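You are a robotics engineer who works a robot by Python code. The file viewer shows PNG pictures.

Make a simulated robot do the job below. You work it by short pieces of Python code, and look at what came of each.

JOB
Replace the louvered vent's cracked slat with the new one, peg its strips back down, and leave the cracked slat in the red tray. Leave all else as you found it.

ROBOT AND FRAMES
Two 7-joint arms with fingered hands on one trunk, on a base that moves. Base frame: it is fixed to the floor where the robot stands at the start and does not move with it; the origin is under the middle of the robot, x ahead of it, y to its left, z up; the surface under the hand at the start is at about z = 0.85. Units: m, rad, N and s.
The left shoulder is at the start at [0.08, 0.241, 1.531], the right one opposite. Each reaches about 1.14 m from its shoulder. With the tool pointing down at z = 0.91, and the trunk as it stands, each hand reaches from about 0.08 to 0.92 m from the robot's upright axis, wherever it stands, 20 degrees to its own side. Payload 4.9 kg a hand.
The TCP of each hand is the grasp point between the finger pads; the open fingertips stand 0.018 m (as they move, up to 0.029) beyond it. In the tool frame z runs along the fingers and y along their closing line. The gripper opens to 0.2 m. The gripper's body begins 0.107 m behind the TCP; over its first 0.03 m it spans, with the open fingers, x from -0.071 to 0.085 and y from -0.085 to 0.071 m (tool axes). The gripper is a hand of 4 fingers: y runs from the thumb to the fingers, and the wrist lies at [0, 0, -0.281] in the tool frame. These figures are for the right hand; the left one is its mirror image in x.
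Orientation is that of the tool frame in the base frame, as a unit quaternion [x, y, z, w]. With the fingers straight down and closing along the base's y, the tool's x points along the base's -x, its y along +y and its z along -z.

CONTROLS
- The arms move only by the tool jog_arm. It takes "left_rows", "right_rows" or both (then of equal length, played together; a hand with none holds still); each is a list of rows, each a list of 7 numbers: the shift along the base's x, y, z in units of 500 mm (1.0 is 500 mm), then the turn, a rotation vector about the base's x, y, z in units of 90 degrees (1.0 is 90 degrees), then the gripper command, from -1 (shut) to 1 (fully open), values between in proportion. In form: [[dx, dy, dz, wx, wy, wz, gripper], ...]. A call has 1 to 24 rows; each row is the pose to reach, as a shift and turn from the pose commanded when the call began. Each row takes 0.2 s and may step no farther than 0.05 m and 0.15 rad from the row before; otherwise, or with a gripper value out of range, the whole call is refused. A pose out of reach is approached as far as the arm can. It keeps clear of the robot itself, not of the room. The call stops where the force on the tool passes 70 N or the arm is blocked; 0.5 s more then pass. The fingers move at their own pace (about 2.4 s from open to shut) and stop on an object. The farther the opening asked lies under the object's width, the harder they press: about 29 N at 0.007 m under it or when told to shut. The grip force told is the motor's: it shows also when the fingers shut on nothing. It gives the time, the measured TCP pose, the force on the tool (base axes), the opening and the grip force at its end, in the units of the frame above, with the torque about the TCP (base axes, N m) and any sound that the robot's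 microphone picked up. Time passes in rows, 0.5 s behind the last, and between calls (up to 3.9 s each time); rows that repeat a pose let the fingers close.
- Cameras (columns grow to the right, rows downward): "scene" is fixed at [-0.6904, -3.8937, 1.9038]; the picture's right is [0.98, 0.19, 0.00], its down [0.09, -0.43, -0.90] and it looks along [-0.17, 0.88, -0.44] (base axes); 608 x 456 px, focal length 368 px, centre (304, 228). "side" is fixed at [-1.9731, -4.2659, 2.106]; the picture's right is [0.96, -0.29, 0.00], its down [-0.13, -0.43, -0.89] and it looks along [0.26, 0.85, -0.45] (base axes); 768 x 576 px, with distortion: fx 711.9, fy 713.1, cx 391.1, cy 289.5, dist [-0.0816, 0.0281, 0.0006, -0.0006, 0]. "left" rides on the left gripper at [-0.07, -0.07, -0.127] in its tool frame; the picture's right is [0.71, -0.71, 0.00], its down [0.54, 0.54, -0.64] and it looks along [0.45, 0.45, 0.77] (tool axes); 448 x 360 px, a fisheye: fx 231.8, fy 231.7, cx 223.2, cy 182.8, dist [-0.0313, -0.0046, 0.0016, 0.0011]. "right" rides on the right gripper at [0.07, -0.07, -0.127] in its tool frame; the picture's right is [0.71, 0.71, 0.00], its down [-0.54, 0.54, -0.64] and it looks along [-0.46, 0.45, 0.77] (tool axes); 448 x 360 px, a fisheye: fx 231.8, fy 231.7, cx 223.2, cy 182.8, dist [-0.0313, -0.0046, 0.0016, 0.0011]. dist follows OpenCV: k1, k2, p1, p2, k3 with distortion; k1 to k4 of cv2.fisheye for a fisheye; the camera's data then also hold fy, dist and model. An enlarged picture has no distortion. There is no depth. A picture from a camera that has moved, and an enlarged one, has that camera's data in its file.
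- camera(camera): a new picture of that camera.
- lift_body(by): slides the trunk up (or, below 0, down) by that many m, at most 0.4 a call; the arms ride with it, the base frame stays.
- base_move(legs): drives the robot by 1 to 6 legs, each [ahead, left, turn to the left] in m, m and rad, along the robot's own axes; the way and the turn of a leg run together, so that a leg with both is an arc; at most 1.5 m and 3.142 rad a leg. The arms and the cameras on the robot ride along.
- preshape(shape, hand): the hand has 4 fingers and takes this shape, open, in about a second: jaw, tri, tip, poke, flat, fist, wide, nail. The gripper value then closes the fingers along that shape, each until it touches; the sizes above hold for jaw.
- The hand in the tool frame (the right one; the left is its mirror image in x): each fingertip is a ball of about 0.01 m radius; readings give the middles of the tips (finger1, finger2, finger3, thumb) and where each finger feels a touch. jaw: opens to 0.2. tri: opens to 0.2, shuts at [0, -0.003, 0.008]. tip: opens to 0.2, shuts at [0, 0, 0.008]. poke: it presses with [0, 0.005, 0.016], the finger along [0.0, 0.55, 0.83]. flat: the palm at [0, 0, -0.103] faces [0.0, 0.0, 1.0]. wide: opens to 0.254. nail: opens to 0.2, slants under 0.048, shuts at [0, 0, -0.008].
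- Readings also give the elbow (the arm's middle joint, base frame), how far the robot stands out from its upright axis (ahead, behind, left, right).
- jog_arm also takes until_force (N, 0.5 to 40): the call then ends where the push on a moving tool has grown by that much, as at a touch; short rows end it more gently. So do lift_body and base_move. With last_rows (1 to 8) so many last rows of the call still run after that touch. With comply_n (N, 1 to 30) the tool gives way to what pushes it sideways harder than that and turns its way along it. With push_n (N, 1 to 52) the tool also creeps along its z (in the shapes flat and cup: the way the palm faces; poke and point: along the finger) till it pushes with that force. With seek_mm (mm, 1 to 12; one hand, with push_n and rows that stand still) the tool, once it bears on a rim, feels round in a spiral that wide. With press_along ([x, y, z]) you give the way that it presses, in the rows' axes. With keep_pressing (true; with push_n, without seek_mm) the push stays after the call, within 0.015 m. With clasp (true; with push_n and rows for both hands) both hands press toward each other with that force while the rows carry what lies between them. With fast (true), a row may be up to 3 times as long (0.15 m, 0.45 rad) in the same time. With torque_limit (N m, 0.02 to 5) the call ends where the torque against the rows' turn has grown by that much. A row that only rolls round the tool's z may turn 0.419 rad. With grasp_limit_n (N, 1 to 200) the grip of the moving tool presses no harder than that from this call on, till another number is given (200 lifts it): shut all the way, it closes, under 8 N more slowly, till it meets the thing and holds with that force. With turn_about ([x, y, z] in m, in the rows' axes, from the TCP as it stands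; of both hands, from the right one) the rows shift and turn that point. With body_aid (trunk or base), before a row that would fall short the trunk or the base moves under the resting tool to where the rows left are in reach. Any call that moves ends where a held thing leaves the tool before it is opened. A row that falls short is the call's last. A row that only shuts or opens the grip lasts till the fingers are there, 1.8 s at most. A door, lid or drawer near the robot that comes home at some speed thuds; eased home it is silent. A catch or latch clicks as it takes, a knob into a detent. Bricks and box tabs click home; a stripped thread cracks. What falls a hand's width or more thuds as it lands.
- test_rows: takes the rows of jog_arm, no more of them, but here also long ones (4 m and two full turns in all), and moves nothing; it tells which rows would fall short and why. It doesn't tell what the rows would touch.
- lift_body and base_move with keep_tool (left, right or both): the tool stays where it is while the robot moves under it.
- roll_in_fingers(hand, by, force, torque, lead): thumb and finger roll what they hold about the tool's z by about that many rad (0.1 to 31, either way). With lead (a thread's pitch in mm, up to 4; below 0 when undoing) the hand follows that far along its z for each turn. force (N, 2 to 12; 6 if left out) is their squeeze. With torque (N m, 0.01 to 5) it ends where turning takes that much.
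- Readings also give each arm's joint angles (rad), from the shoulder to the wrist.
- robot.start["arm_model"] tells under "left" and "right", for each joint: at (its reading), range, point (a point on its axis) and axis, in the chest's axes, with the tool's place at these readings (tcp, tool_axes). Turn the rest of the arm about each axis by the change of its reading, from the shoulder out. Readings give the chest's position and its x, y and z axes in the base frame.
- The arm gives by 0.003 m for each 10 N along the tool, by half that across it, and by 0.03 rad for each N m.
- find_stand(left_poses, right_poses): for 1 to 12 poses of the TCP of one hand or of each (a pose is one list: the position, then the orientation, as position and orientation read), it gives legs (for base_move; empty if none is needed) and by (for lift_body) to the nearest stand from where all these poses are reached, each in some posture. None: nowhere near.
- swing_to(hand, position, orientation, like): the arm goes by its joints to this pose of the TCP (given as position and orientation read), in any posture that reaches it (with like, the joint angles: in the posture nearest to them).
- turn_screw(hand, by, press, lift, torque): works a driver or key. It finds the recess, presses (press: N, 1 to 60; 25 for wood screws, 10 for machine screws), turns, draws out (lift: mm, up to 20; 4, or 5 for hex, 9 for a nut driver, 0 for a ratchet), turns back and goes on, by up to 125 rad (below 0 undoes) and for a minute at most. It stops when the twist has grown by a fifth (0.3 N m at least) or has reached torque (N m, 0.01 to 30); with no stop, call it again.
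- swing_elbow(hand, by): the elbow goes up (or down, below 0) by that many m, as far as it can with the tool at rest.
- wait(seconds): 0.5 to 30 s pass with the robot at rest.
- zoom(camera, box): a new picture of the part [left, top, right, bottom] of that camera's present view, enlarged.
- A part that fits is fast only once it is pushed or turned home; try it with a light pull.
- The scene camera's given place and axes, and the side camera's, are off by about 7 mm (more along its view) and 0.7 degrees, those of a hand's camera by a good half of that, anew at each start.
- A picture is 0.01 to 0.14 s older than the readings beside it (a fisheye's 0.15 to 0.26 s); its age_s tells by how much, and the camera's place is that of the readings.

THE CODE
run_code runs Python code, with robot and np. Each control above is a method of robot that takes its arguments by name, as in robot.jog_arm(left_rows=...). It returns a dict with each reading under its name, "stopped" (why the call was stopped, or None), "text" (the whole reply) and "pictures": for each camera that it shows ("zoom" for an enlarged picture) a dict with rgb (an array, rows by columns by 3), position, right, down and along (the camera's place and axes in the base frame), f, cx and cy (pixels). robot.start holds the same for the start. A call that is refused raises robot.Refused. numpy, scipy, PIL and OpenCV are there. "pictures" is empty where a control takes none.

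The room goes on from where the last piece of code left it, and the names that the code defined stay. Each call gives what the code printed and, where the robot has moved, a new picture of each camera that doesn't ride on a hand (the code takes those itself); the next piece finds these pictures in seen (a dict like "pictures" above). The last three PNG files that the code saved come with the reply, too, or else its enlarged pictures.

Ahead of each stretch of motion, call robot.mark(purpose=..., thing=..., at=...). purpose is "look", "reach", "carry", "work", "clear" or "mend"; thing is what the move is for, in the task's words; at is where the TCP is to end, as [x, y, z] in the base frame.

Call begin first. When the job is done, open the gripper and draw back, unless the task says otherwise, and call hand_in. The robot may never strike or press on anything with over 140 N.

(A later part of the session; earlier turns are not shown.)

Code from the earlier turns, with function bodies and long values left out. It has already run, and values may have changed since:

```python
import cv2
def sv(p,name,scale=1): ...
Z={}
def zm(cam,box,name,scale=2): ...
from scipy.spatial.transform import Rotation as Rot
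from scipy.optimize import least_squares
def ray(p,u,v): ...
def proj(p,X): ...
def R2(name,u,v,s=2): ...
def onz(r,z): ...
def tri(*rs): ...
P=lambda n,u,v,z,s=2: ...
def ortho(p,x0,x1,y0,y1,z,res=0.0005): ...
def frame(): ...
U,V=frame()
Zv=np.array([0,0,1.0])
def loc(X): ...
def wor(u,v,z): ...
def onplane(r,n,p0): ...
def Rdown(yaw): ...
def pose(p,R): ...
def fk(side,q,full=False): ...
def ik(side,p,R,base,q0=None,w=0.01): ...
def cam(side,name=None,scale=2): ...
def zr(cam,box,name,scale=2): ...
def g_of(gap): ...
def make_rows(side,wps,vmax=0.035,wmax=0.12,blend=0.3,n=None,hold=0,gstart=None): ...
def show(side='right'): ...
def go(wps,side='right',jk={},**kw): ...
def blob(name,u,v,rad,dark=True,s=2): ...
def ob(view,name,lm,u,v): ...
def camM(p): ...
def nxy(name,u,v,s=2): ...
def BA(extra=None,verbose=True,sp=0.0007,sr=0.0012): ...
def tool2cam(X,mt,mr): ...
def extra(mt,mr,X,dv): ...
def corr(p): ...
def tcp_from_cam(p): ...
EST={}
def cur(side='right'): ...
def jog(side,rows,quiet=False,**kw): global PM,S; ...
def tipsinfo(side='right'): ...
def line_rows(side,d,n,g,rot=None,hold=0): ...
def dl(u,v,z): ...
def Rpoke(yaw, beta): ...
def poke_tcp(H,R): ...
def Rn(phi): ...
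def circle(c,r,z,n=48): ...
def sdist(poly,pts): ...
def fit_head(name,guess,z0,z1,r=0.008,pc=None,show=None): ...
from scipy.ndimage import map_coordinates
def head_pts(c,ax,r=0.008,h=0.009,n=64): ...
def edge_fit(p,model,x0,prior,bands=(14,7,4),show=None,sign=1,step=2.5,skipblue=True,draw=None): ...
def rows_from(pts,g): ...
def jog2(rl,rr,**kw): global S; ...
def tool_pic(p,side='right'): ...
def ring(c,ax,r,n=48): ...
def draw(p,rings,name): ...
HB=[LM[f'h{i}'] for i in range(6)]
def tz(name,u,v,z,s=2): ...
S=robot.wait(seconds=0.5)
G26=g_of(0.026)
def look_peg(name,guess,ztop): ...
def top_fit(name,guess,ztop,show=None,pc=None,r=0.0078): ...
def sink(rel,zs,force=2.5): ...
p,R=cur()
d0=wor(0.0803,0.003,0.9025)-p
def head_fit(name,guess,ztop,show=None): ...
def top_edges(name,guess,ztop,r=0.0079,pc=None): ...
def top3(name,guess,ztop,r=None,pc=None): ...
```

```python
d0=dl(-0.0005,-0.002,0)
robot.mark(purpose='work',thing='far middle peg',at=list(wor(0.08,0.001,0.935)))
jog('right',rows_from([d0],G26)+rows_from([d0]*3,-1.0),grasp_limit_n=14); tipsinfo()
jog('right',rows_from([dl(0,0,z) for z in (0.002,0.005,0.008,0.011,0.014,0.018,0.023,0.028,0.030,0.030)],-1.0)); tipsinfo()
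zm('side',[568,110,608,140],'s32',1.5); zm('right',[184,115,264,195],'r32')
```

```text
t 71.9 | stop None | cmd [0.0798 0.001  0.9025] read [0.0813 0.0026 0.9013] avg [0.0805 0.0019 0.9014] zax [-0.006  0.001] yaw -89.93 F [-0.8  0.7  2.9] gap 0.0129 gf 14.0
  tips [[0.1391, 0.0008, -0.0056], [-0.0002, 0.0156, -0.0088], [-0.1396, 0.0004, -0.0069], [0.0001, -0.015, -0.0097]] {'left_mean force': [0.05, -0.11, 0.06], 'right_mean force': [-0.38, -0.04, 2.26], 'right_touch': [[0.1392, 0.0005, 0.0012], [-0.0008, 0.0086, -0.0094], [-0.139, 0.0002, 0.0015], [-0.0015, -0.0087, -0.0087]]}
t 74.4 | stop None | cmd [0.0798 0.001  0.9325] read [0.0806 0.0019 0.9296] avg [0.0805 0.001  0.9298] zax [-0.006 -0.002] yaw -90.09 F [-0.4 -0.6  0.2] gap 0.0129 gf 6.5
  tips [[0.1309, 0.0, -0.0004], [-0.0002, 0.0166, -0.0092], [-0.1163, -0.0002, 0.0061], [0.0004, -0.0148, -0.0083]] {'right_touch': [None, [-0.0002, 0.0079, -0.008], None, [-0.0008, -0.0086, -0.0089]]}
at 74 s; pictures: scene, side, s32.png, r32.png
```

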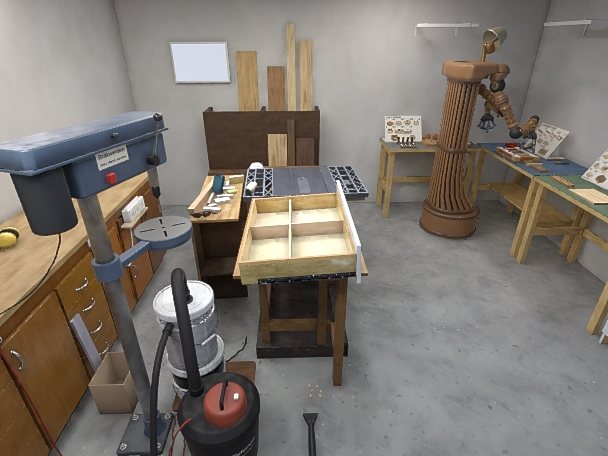

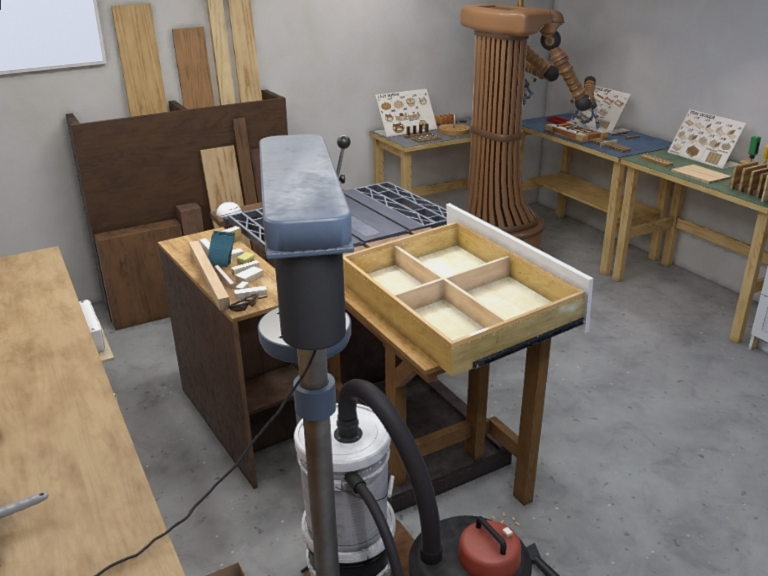

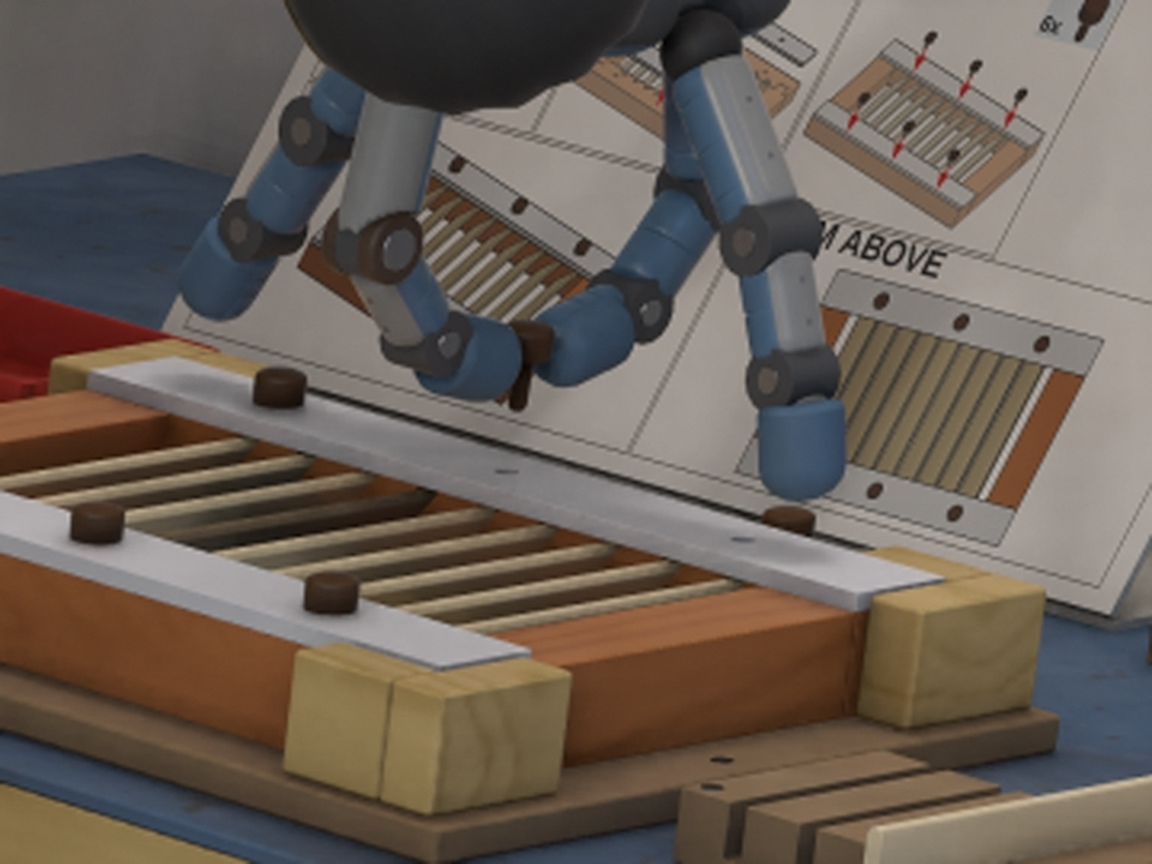

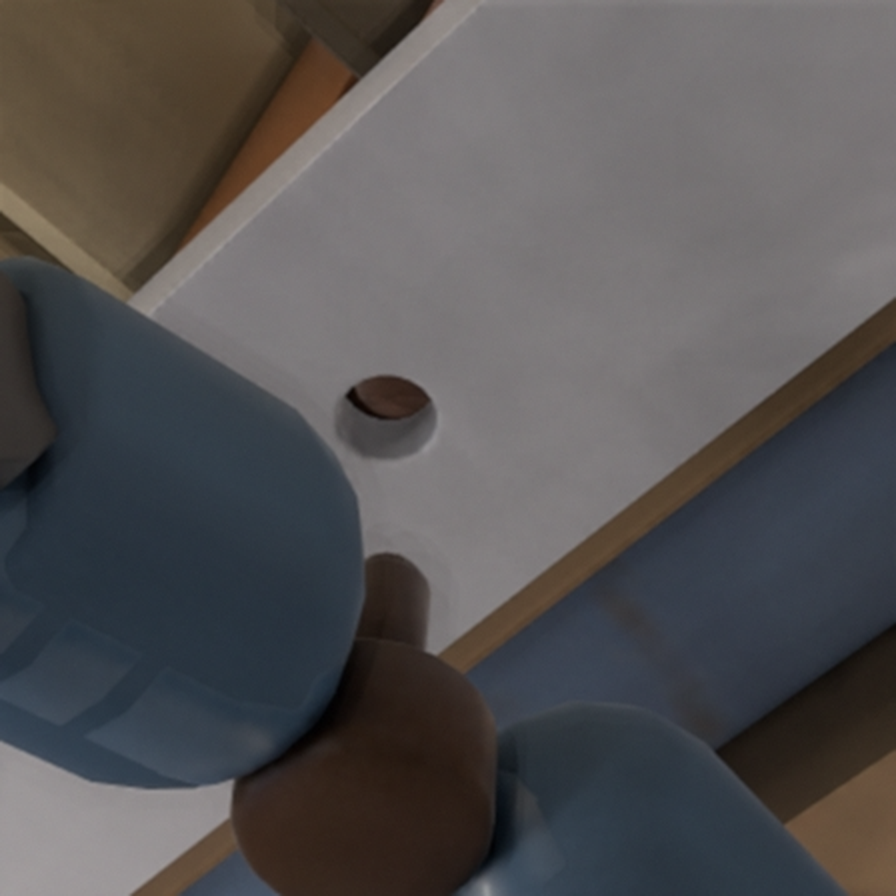

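```python
def PC(n,u,v,z,s=2): return loc(onz(ray(corr(Z[n]),(u+0.5)/s-0.5,(v+0.5)/s-0.5),z))
print('plate edge',PC('r1_block',600,305,0.8625),PC('r1_block',350,3,0.8625),'corner block',PC('r2_b',345,503,0.8965),PC('r2_b',606,505,0.8965),PC('r5_a',472,615,0.8965),PC('r5_a',198,826,0.8965))
print('tray',[PC('r2_b',u,v,0.88) for u,v in [(527,655),(762,400),(890,657)]],PC('r2_b',457,597,0.85))
def carry_to_block(i,phi,ztip_tool,via=None,clear=0.005,name='rb',off=(0,0),**kw):
    h=loc(HB[i]); R=Rn(phi); o=R.apply([off[0],off[1],0]); l=loc(cur()[0])
    tgt=HB[i]-o+Zv*(ztip_tool+clear); robot.mark(purpose='carry',thing='peg',at=list(tgt-Zv*0.015))
    top=tgt.copy(); top[2]=0.935
    wps=(via or [])+[(top,R),(tgt+Zv*0.004,R)]
    rows=make_rows('right',wps,vmax=0.03); last=rows[-1]
    fin=list(last); fin[2]-=0.004/0.5
    rows+=[fin,fin,fin]
    jog('right',rows,**kw); tipsinfo(); zm('right',[184,125,264,205],name)
carry_to_block(1,15,0.012,via=[(wor(0.085,0.001,0.938),Rn(0))],name='r33',off=(0.001,0))
```

```text
plate edge [0.1199 0.0453 0.8625] [ 0.1204 -0.0374  0.8625] corner block [0.1201 0.1353 0.8965] [0.1203 0.199  0.8965] [ 0.1175 -0.1222  0.8965] [ 0.1177 -0.1832  0.8965]
tray [array([0.1841, 0.2397, 0.88  ]), array([0.1008, 0.237 , 0.88  ]), array([0.1844, 0.3478, 0.88  ])] [0.1865 0.2445 0.85  ]
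t 76.4 | stop None | cmd [0.1715 0.0089 0.8864] read [0.1719 0.0091 0.8828] avg [0.1721 0.0092 0.8834] zax [-0.003 -0.002] yaw -104.95 F [ 0.7 -0.1 -0.1] gap 0.0124 gf 6.3
  tips [[0.1288, -0.0004, -0.0001], [0.0004, 0.0158, -0.0076], [-0.1147, 0.0002, 0.0068], [0.0004, -0.0148, -0.0083]] {'left_mean force': [-0.31, -0.15, 0.06], 'right_mean force': [0.11, 0.49, -0.4], 'right_touch': [None, [-0.001, 0.0087, -0.0076], None, [-0.0014, -0.0084, -0.0076]]}
at 76 s; pictures: scene, side, r33.png
```

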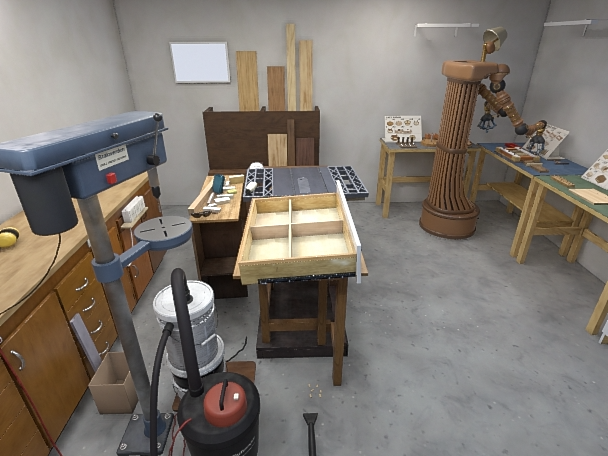

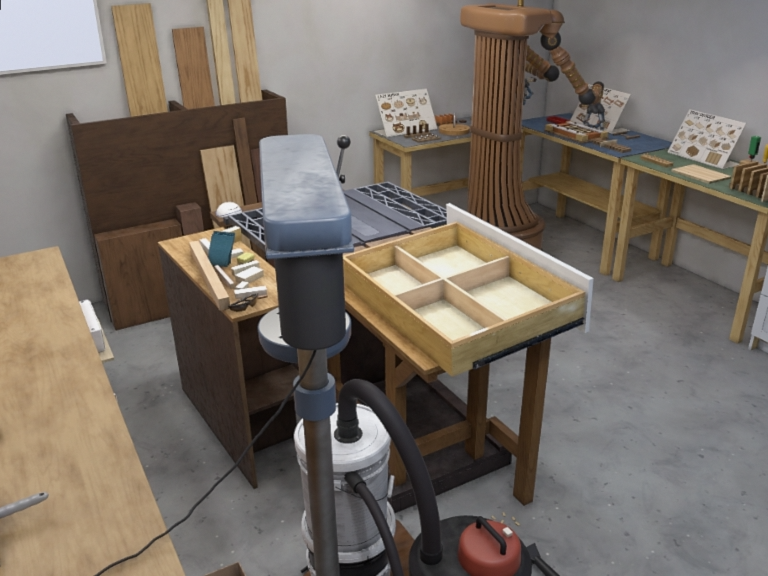

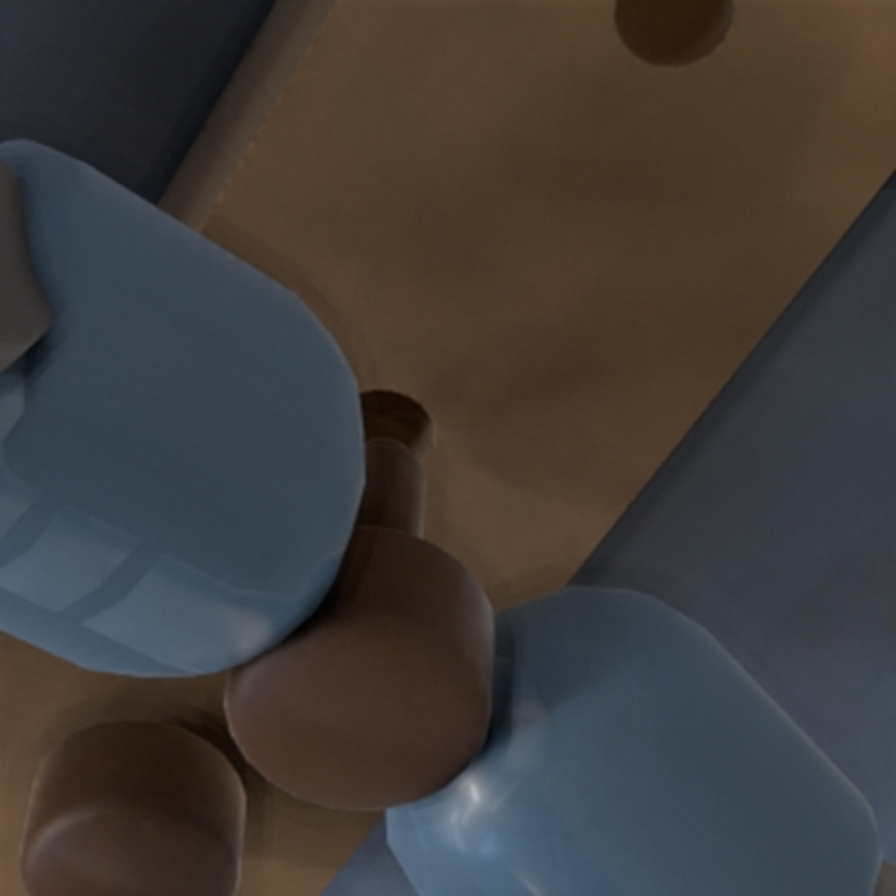

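```python
_jog=jog
def jog(side,rows,**kw):
    r=_jog(side,rows,**kw)
    if r['stopped'] is None and np.linalg.norm(r[side+'_ft_force'])<2.2 and not any(k in kw for k in ('push_n','comply_n','turn_about')):
        EST[side]=(0.45*EST[side][0]+0.55*PM,EST[side][1])
    return r
EST['right']=(PM,EST['right'][1])
def head_in_hand(name,guess):
    """top of the held head in the tool frame, depth from size"""
    p=tool_pic(Z[name]); F=np.diag([1,-1,-1.0]); q=dict(p)
    for k in ('position','right','down','along'): q[k]=F@p[k]
    Z['_t']=Z[name]; X,_=top3('_t',F@np.array(guess),-guess[2],r=0.0077,pc=q); return F@X
print('head',tz('r33',358,706,-0.0132),tz('r33',358,706,-0.012))
for zt in (0.010,0.0113): print('tip',tz('r33',383,474,zt))
print('hole',tz('r33',380,432,0.014),'next',tz('r33',674,12,0.014), np.linalg.norm(tz('r33',380,432,0.014)-tz('r33',674,12,0.014)))
```

```text
head [-0.0007  0.     -0.0132] [-0.0015  0.0007 -0.012 ]
tip [0.0003 0.0006 0.01  ]
tip [-0.0004  0.0012  0.0113]
hole [ 0.0006 -0.      0.014 ] next [ 0.0351 -0.0091  0.014 ] 0.035741181416669
at 76 s; pictures: none, as the robot has not moved
```

```python
def insert(dx,dy,zs,force=3,lean=(0,0)):
    R=cur()[1]; n=len(zs)
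    pts=[R.apply([dx+lean[0]*max(0,(i-1))/(n-2),dy+lean[1]*max(0,(i-1))/(n-2),0])-Zv*z for i,z in enumerate(zs)]
    return jog('right',rows_from(pts,-1.0),until_force=force)
insert(0.0006,-0.0007,(0.001,0.003,0.006,0.009,0.011)); tipsinfo()
zm('right',[184,125,264,205],'r34')
```

```text
t 77.9 | stop None | cmd [0.1716 0.0099 0.8724] read [0.1719 0.009  0.8727] avg [0.1717 0.0092 0.8732] zax [-0.006 -0.001] yaw -104.95 F [ 0.5  0.9 -0.2] gap 0.0123 gf 6.4
  tips [[0.1288, -0.0004, -0.0001], [0.0004, 0.0158, -0.0076], [-0.1147, 0.0002, 0.0068], [0.0004, -0.0148, -0.0083]] {'right_touch': [None, [-0.0004, 0.0075, -0.0086], None, [-0.0014, -0.0078, -0.0082]]}
at 78 s; pictures: scene, side, r34.png
```

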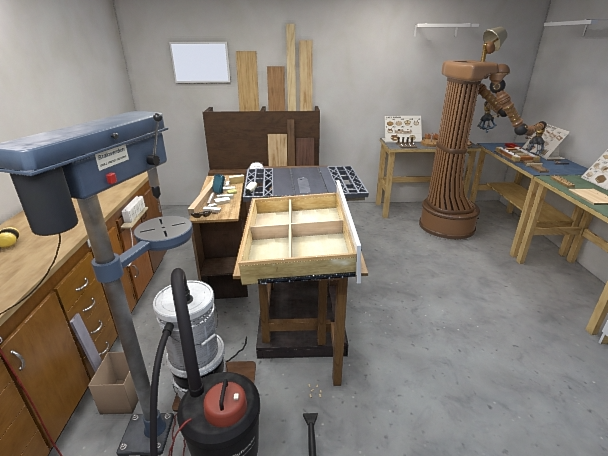

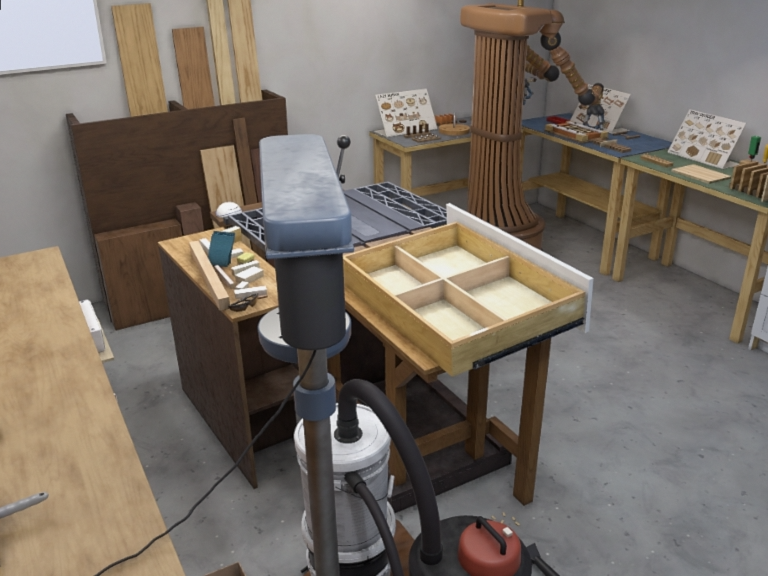

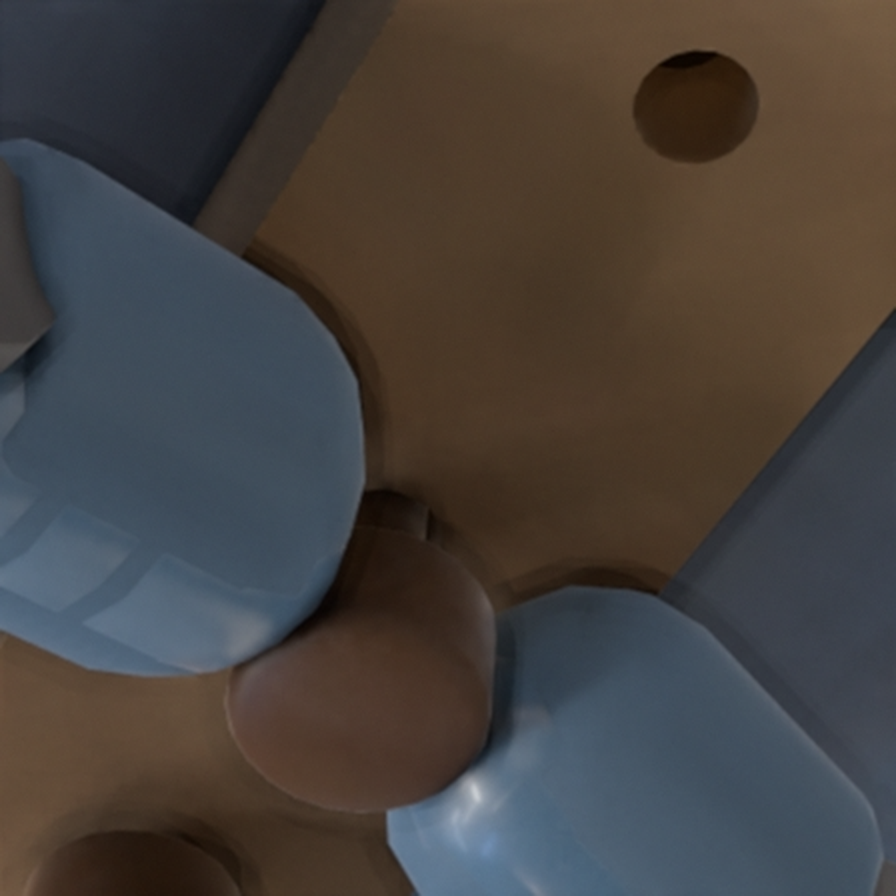

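```python
def release_and_go(target,R,via=None,z_up=0.925,name='rp',ztop=0.9096,gap=G26,thing='peg'):
    jog('right',rows_from([np.zeros(3)],gap),quiet=True)
    robot.mark(purpose='reach',thing=thing,at=list(target))
    p,R0_=cur(); up=p.copy(); up[2]=z_up; t2=target.copy(); t2[2]=max(z_up,target[2]+0.018)
    rows=make_rows('right',[(up,R0_)]+(via or [])+[(t2,R),(target+Zv*0.003,R)],vmax=0.03)
    fin=list(rows[-1]); fin[2]-=0.003/0.5
    jog('right',rows+[fin]*3)
    return look_peg(name,target,ztop)
def look_peg(name,guess,ztop):
    zm('right',[184,120,264,200],name)
    tc=tcp_from_cam(Z[name])[0]; zt=ztop+(tc[2]-(0.5*cur()[0][2]+0.5*PM[2]))
    X,r=top3(name,guess,zt); X2,_=top3(name,guess,zt,r=0.0077); draw(corr(Z[name]),[circle(X,r,zt-0.0007)],name+'.png')
    print('peg',loc(X),'r',round(r,5),'rel',loc(X)-loc(tc),'free depth',loc(X2)-loc(tc))
    return 0.7*(X-tc)+0.3*(X2-tc)
rel=release_and_go(wor(0.080,0.1025,0.907),Rn(0),name='r35',thing='far left peg')
```

```text
t 81.8 | stop None | cmd [0.08   0.1025 0.907 ] read [0.08   0.1028 0.9072] avg [0.0795 0.1022 0.9083] zax [ 0.001 -0.004] yaw -89.93 F [ 0.2 -0.1 -0.1] gap 0.0255 gf 0.1
peg [0.0808 0.1008 0.911 ] r 0.00779 rel [ 0.0018 -0.0008  0.0016] free depth [0.001  0.0001 0.003 ]
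at 82 s; pictures: scene, side, r35.png
```

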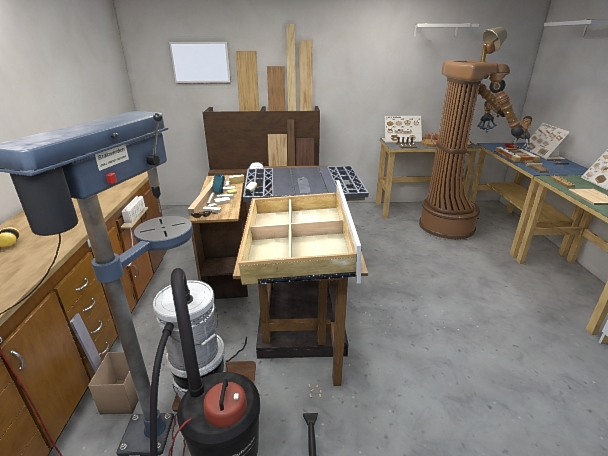

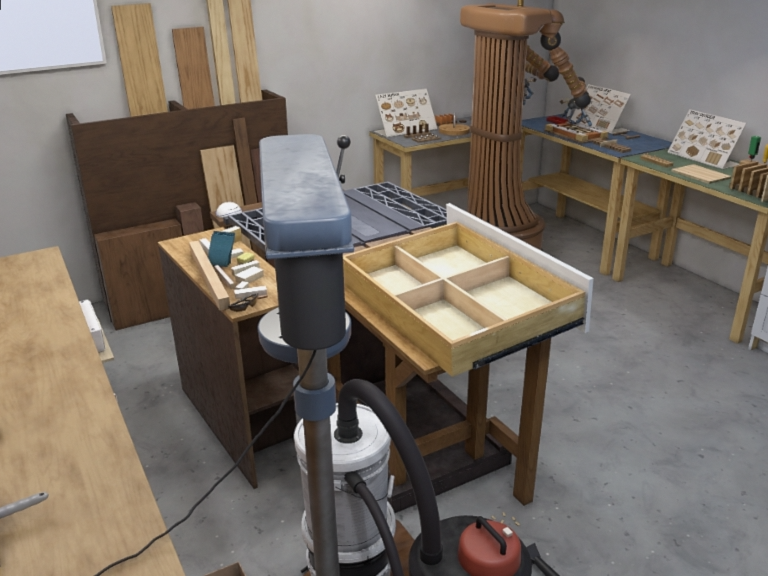

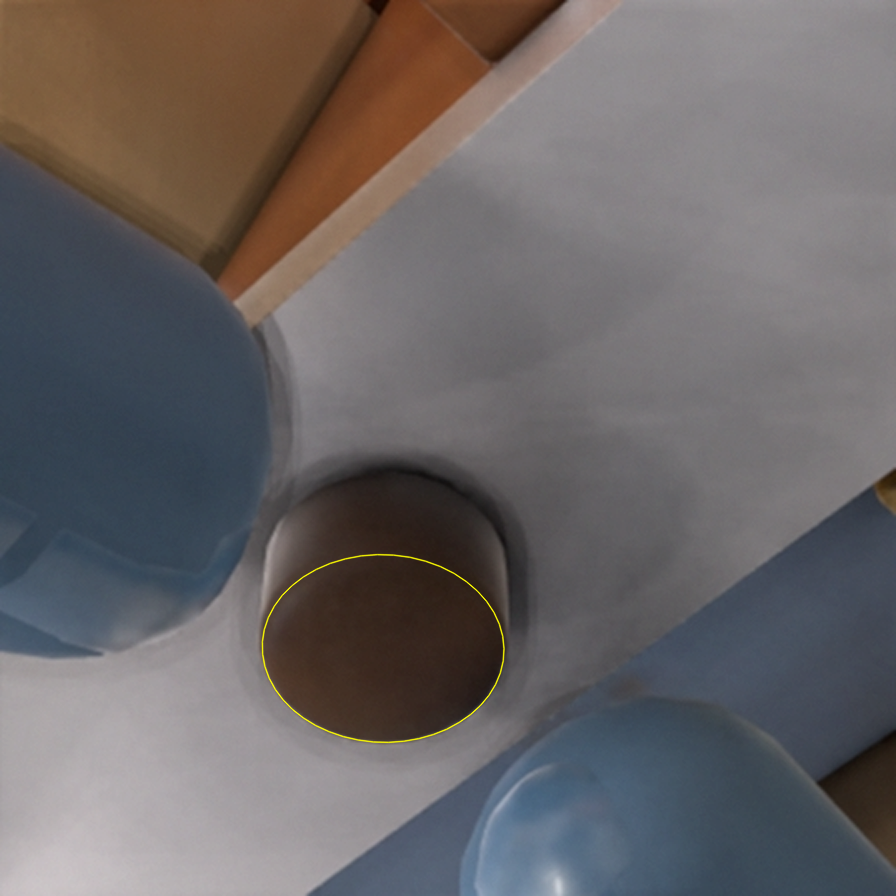

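```python
def trows(seq,g):
    """seq of (shift vector, turn about the u axis)"""
    return [[float(x) for x in list(np.array(d)/0.5)+list(U*th/(np.pi/2))+[g]] for d,th in seq]
sink(rel,(0.003,0.005,0.007,0.009,0.011,0.013))
robot.mark(purpose='work',thing='far left peg',at=list(wor(0.081,0.1015,0.935)))
jog('right',[[0,0,0,0,0,0,-1.0]]*3,grasp_limit_n=18); tipsinfo()
seq=[(Zv*0.0,0.025),(Zv*0.001,0.05),(Zv*0.003,0.07),(Zv*0.0055,0.088),(Zv*0.007,0.10)]
jog('right',trows(seq,-1.0)); tipsinfo(); print(S['right_ft_torque'])
zm('side',[562,108,602,138],'s36',1.5); zm('right',[184,120,264,200],'r36')
```

```text
t 83.2 | stop stopped in row 4 (right hand): the force on the tool changed by as much as was asked; the commanded pose now lies on the row's line, as far along as the tool got | cmd [0.0813 0.1018 0.8947] read [0.0818 0.1033 0.9018] avg [0.0815 0.1025 0.9022] zax [-0.001 -0.006] yaw -89.93 F [0.1 0.4 0. ] gap 0.0261 gf 0.1
t 84.7 | stop None | cmd [0.0815 0.1025 0.9022] read [0.0814 0.1031 0.9017] avg [0.0809 0.1021 0.9016] zax [-0.    -0.013] yaw -89.93 F [-1.3  1.4  1. ] gap 0.0121 gf 18.0
  tips [[0.1288, -0.0004, 0.0], [0.0016, 0.0147, -0.009], [-0.136, -0.0003, -0.0044], [0.0002, -0.0139, -0.0084]] {'left_mean force': [0.04, -0.05, -0.07], 'right_mean force': [-0.61, 0.2, 0.5], 'right_touch': [None, [0.0001, 0.0086, -0.0069], [-0.1363, 0.0004, 0.0031], [0.0005, -0.0087, -0.0083]]}
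t 86.2 | stop None | cmd [0.0811 0.1023 0.9089] read [0.0816 0.103  0.9093] avg [0.0811 0.1026 0.9093] zax [0.002 0.055] yaw -89.93 F [-0.6  0.5  2.6] gap 0.0082 gf 17.9
  tips [[0.1179, 0.0, 0.0058], [-0.0005, 0.0146, -0.0082], [-0.1351, -0.0003, -0.0056], [-0.0003, -0.0133, -0.0079]] {'right_touch': [None, [-0.0013, 0.0077, 0.0006], [-0.1364, 0.0004, 0.0017], [-0.001, -0.008, 0.0015]]}
[-1.21, -0.28, -0.04]
at 86 s; pictures: scene, side, s36.png, r36.png
```

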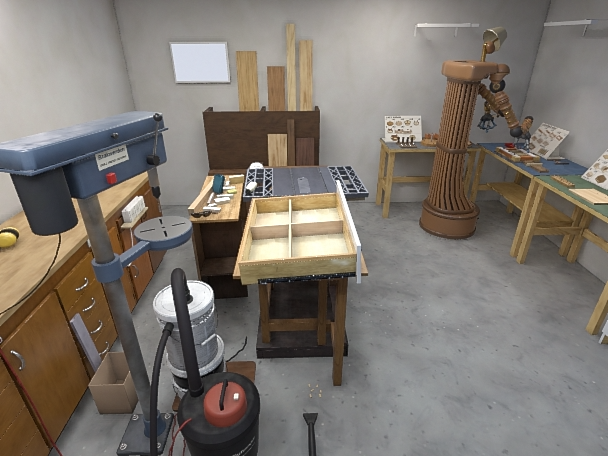

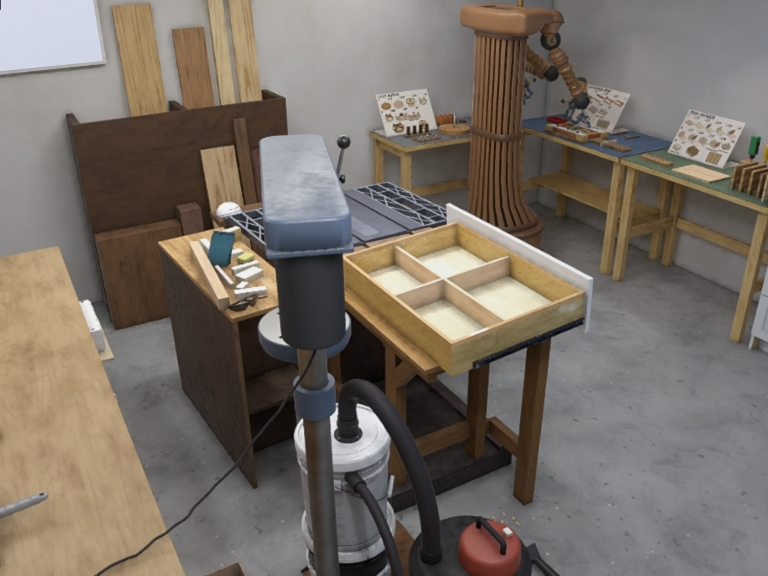

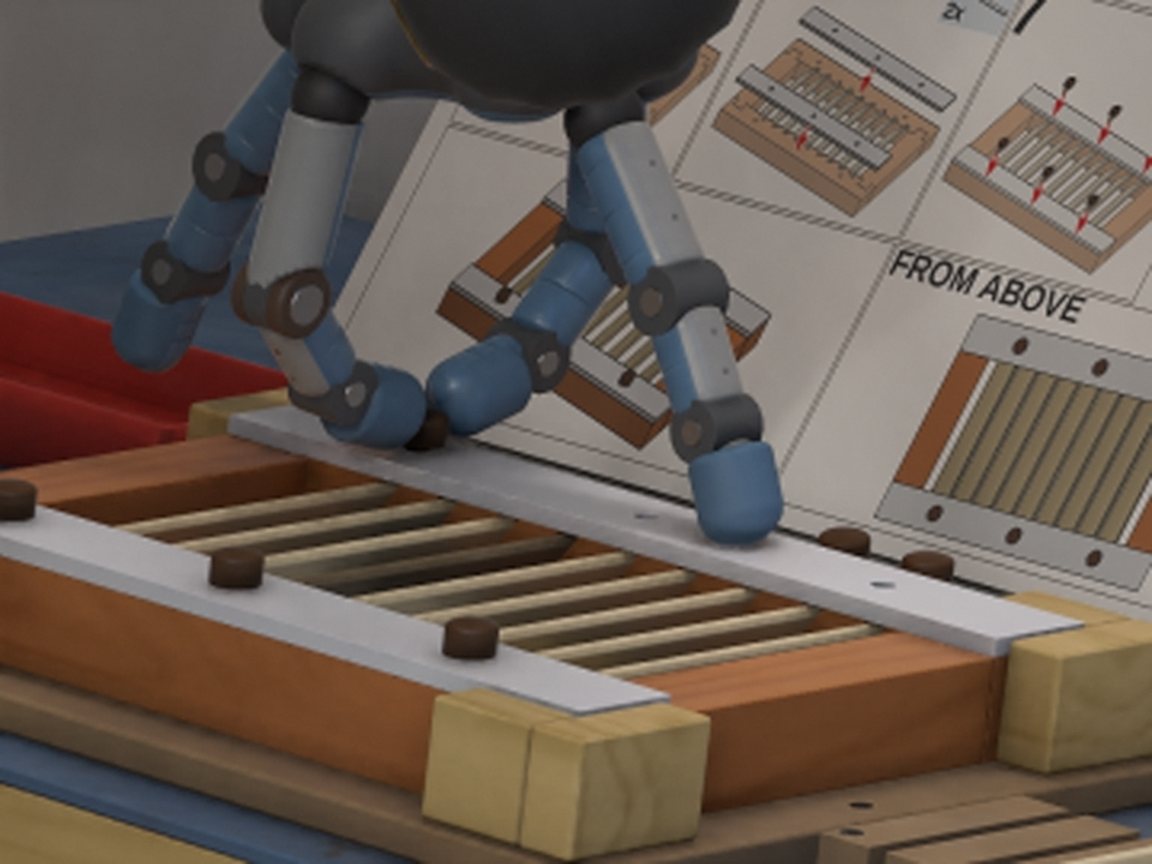

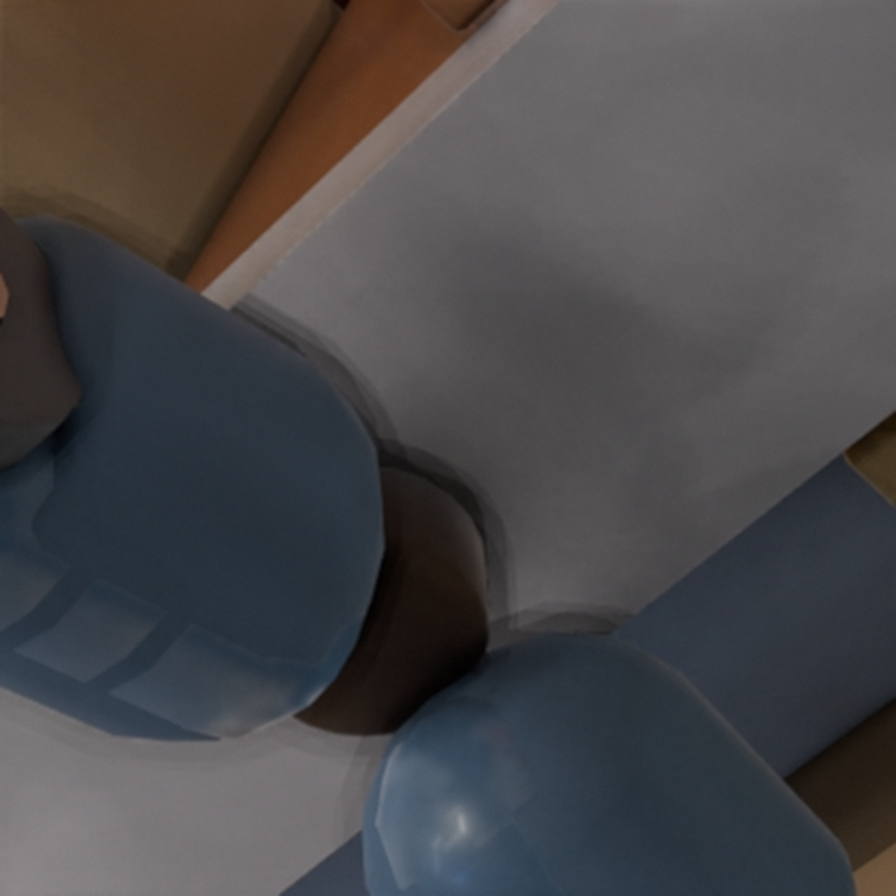

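```python
p_grip=cur()[0].copy(); p_grip[2]=0.9018
seq=[(Zv*0.0015,0.011),(Zv*0.003,0.022)]
_jog('right',trows(seq,-1.0)); tipsinfo(); print(S['right_ft_torque'])
zm('side',[562,108,602,138],'s37',1.5)
```

```text
t 86.9 | stop None | cmd [0.0811 0.1023 0.9119] read [0.0816 0.102  0.9129] avg [0.0813 0.1018 0.9127] zax [-0.001  0.078] yaw -89.99 F [0.2 0.8 2.6] gap 0.0036 gf 18.1
  tips [[0.1161, 0.0001, 0.0069], [-0.0005, 0.0138, -0.0057], [-0.1354, -0.0006, -0.0057], [-0.0006, -0.0122, -0.006]] {'right_touch': [None, [-0.0011, 0.0084, 0.003], [-0.1358, -0.0003, 0.0022], [-0.0013, -0.0083, 0.0036]]}
[-1.36, -0.31, 0.01]
at 87 s; pictures: scene, side, s37.png
```

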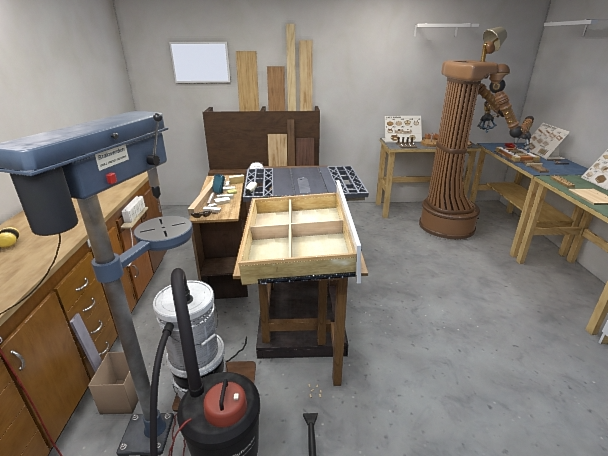

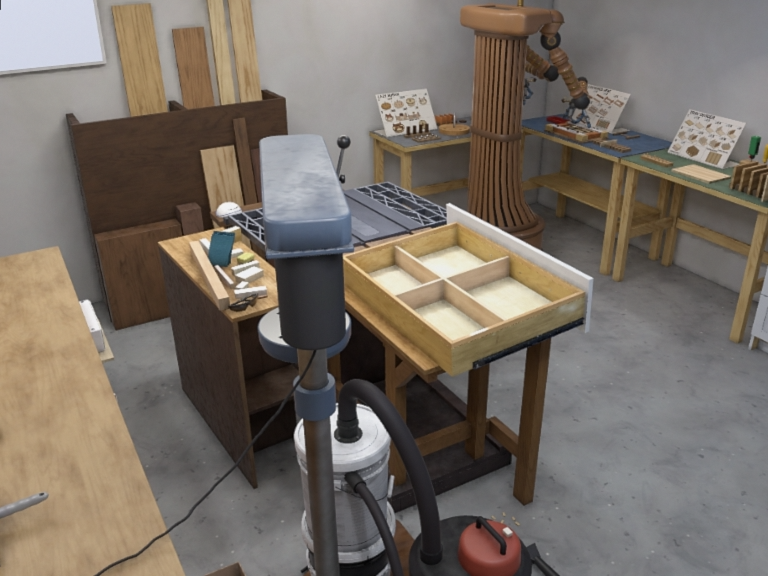

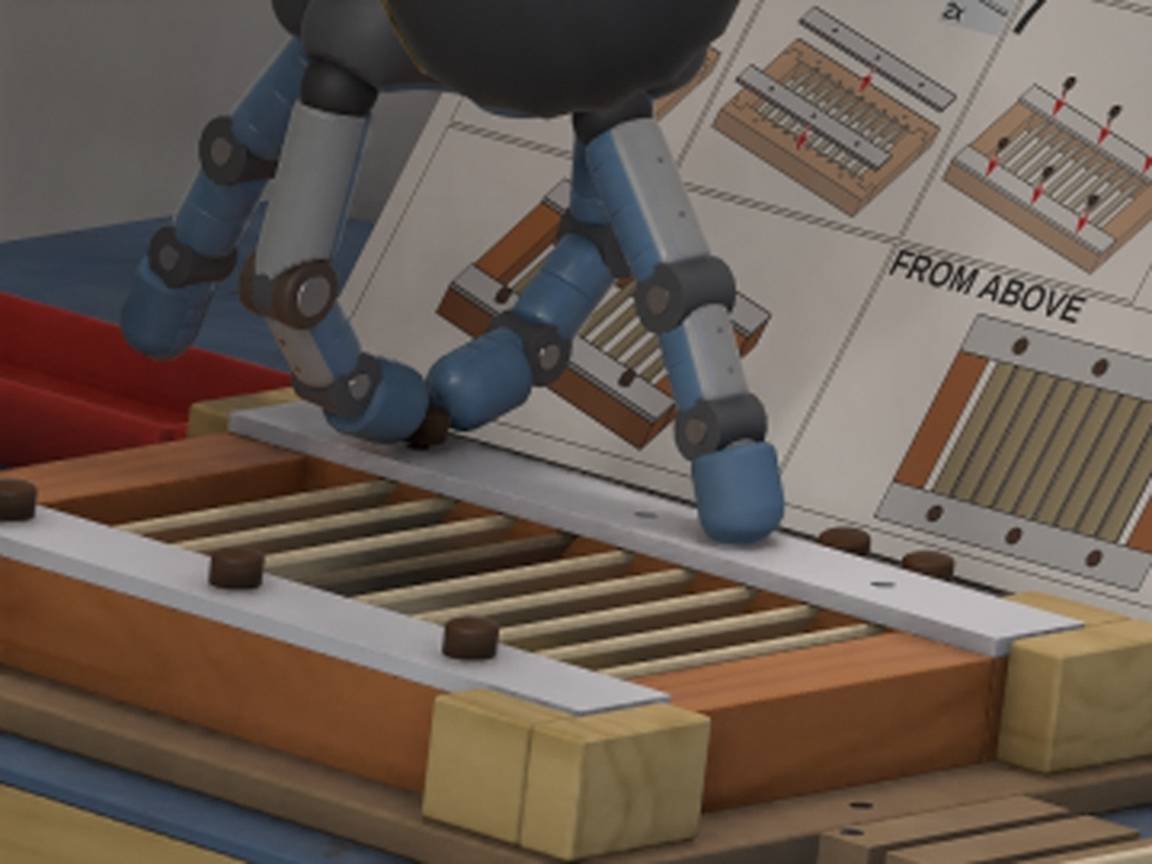

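```python
def regrip(p_grip,R,name,ztop):
    p,R0_=cur(); d=p_grip-p; w=(R*R0_.inv()).as_rotvec()
    mk=lambda f,fw:[float(x) for x in list(d*f/0.5)+list(w*fw/(np.pi/2))+[G26]]
    _jog('right',[mk(0.1,0.35),mk(0.35,0.7),mk(0.75,0.95),mk(1,1),mk(1,1),mk(1,1)])
    return look_peg(name,p_grip,ztop)
Rpre=Rot.from_rotvec(-U*0.02)*Rn(0)
rel=regrip(p_grip,Rpre,'r38',0.9118)
zm('side',[562,108,602,138],'s38',1.5)
```

```text
t 88.6 | stop None | cmd [0.0811 0.1023 0.9018] read [0.0804 0.1043 0.9013] avg [0.0798 0.1035 0.9009] zax [-0.    -0.016] yaw -90.09 F [0.2 1.  0.8] gap 0.026 gf 0.1
peg [0.0796 0.1014 0.9109] r 0.00777 rel [ 0.0004 -0.0012  0.0105] free depth [-0.0002 -0.0005  0.0116]
at 89 s; pictures: scene, side, r38.png, s38.png
```

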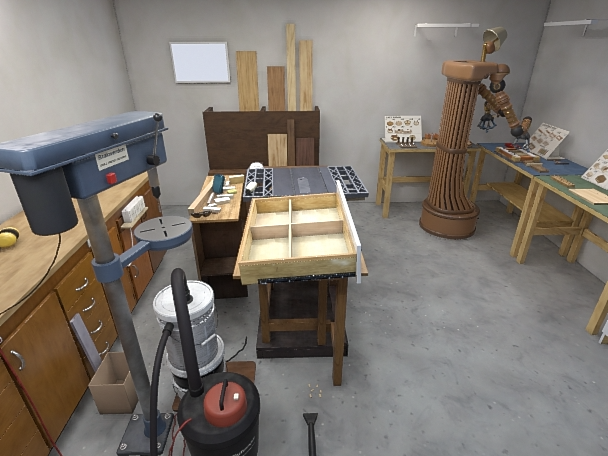

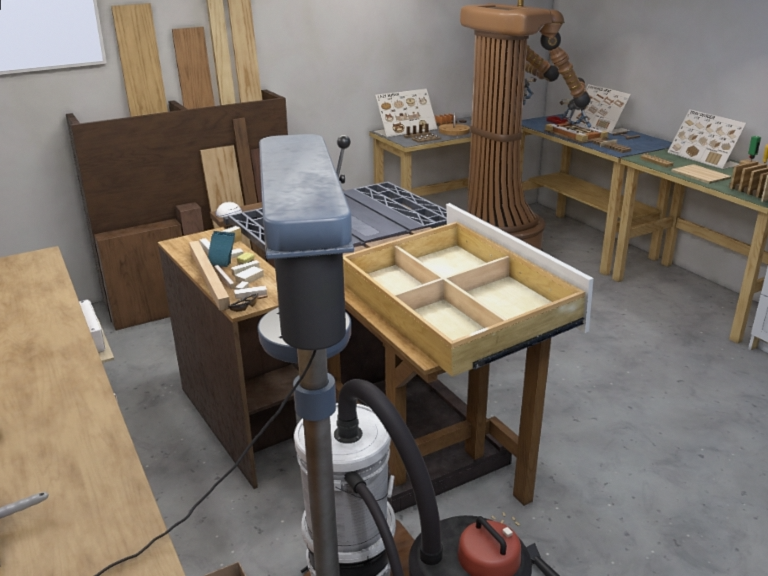

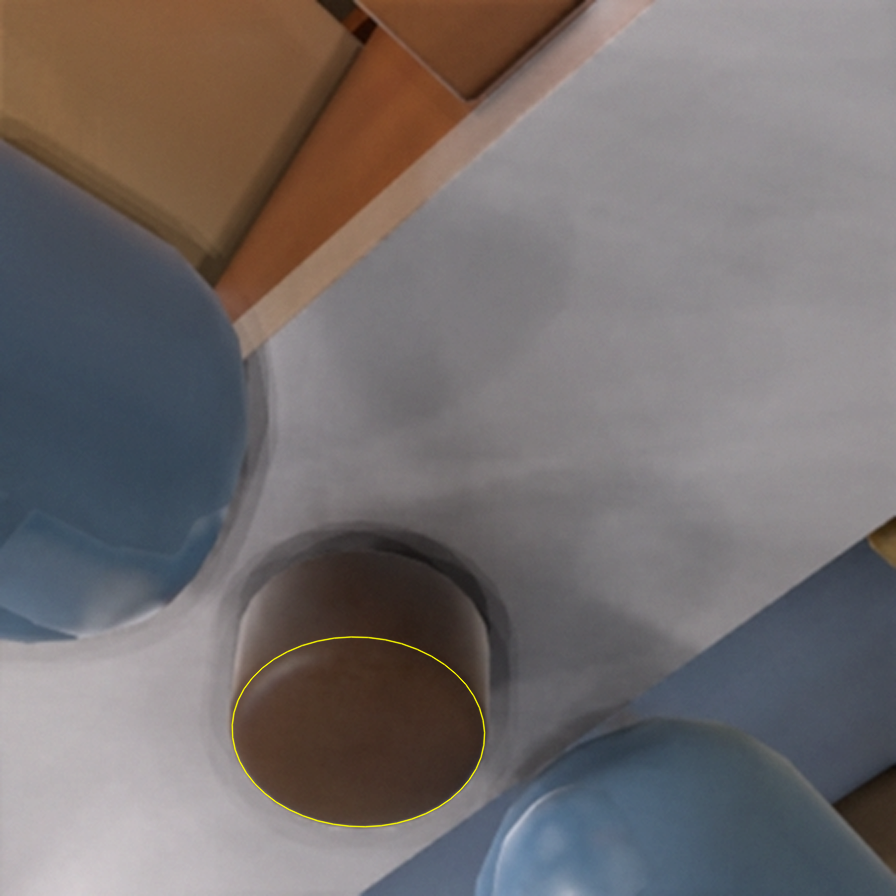

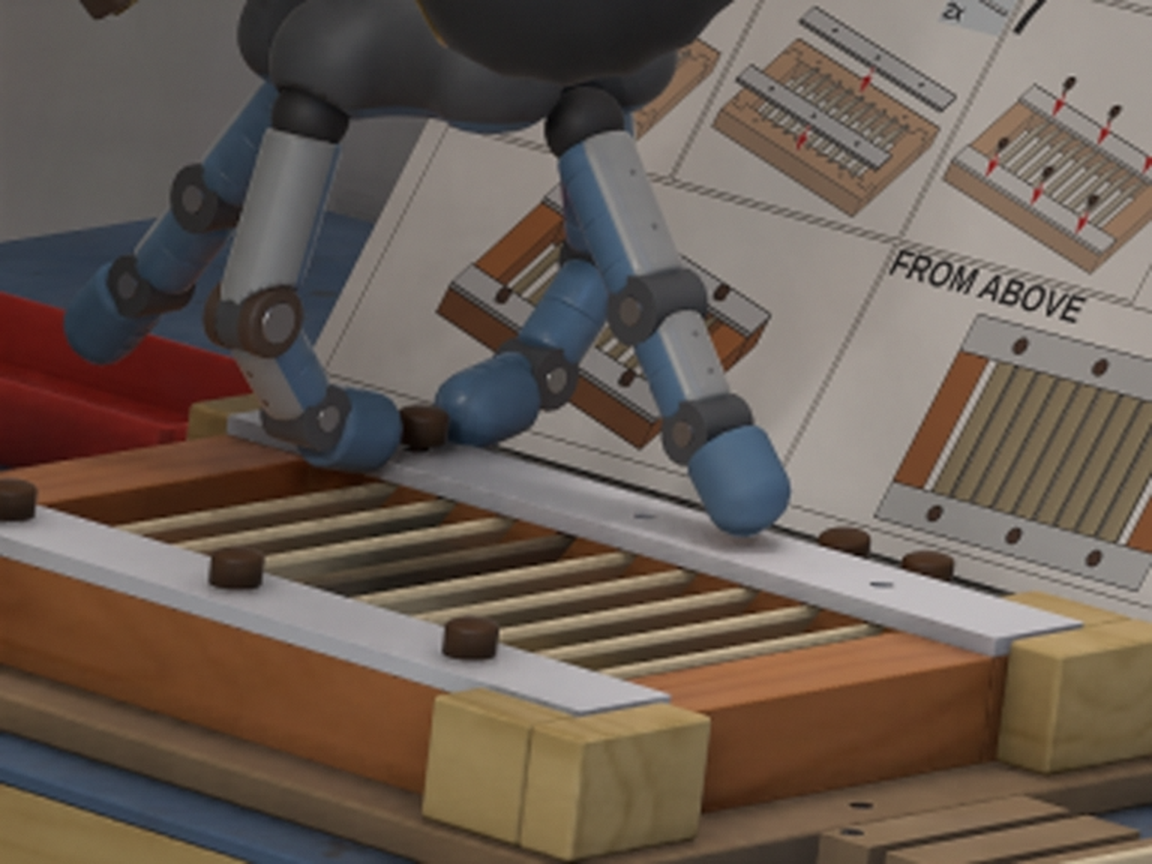

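```python
d0=np.array([rel[0],rel[1],0])
_jog('right',rows_from([d0],G26)+rows_from([d0]*3,-1.0),grasp_limit_n=16); tipsinfo()
seq=[(Zv*-0.0005,0.03),(Zv*-0.0005,0.06),(Zv*0.002,0.085),(Zv*0.005,0.11),(Zv*0.008,0.135)]
_jog('right',trows(seq,-1.0)); tipsinfo(); print(S['right_ft_torque'])
zm('side',[562,108,602,138],'s39',1.5); zm('right',[184,120,264,200],'r39')
```

```text
t 90.7 | stop None | cmd [0.0814 0.1013 0.9018] read [0.0822 0.1006 0.901 ] avg [0.0819 0.1002 0.9011] zax [-0.    -0.028] yaw -90.09 F [-0.4  0.7  0.7] gap 0.0124 gf 15.9
  tips [[0.1228, -0.0005, 0.0027], [0.002, 0.0152, -0.0087], [-0.1333, -0.0001, -0.0032], [0.0002, -0.0149, -0.0089]] {'left_mean force': [-0.03, 0.15, 0.03], 'right_mean force': [-0.46, 0.12, 1.07], 'right_touch': [None, [0.0, 0.0078, -0.0092], [-0.1317, 0.0001, 0.005], [0.0003, -0.0077, -0.0088]]}
t 92.0 | stop None | cmd [0.0814 0.1013 0.9098] read [0.0823 0.1019 0.9126] avg [0.0818 0.1013 0.9133] zax [0.008 0.067] yaw -90.1 F [-0.   2.6  6.5] gap 0.0087 gf 15.7
  tips [[0.1158, 0.0001, 0.0073], [-0.0004, 0.014, -0.0077], [-0.1329, 0.0001, -0.0038], [0.0002, -0.0142, -0.0082]] {'right_touch': [None, [-0.0002, 0.0068, 0.001], [-0.1339, -0.0001, 0.0026], [0.0001, -0.008, 0.0005]]}
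[-1.44, -0.35, 0.01]
at 92 s; pictures: scene, side, s39.png, r39.png
```

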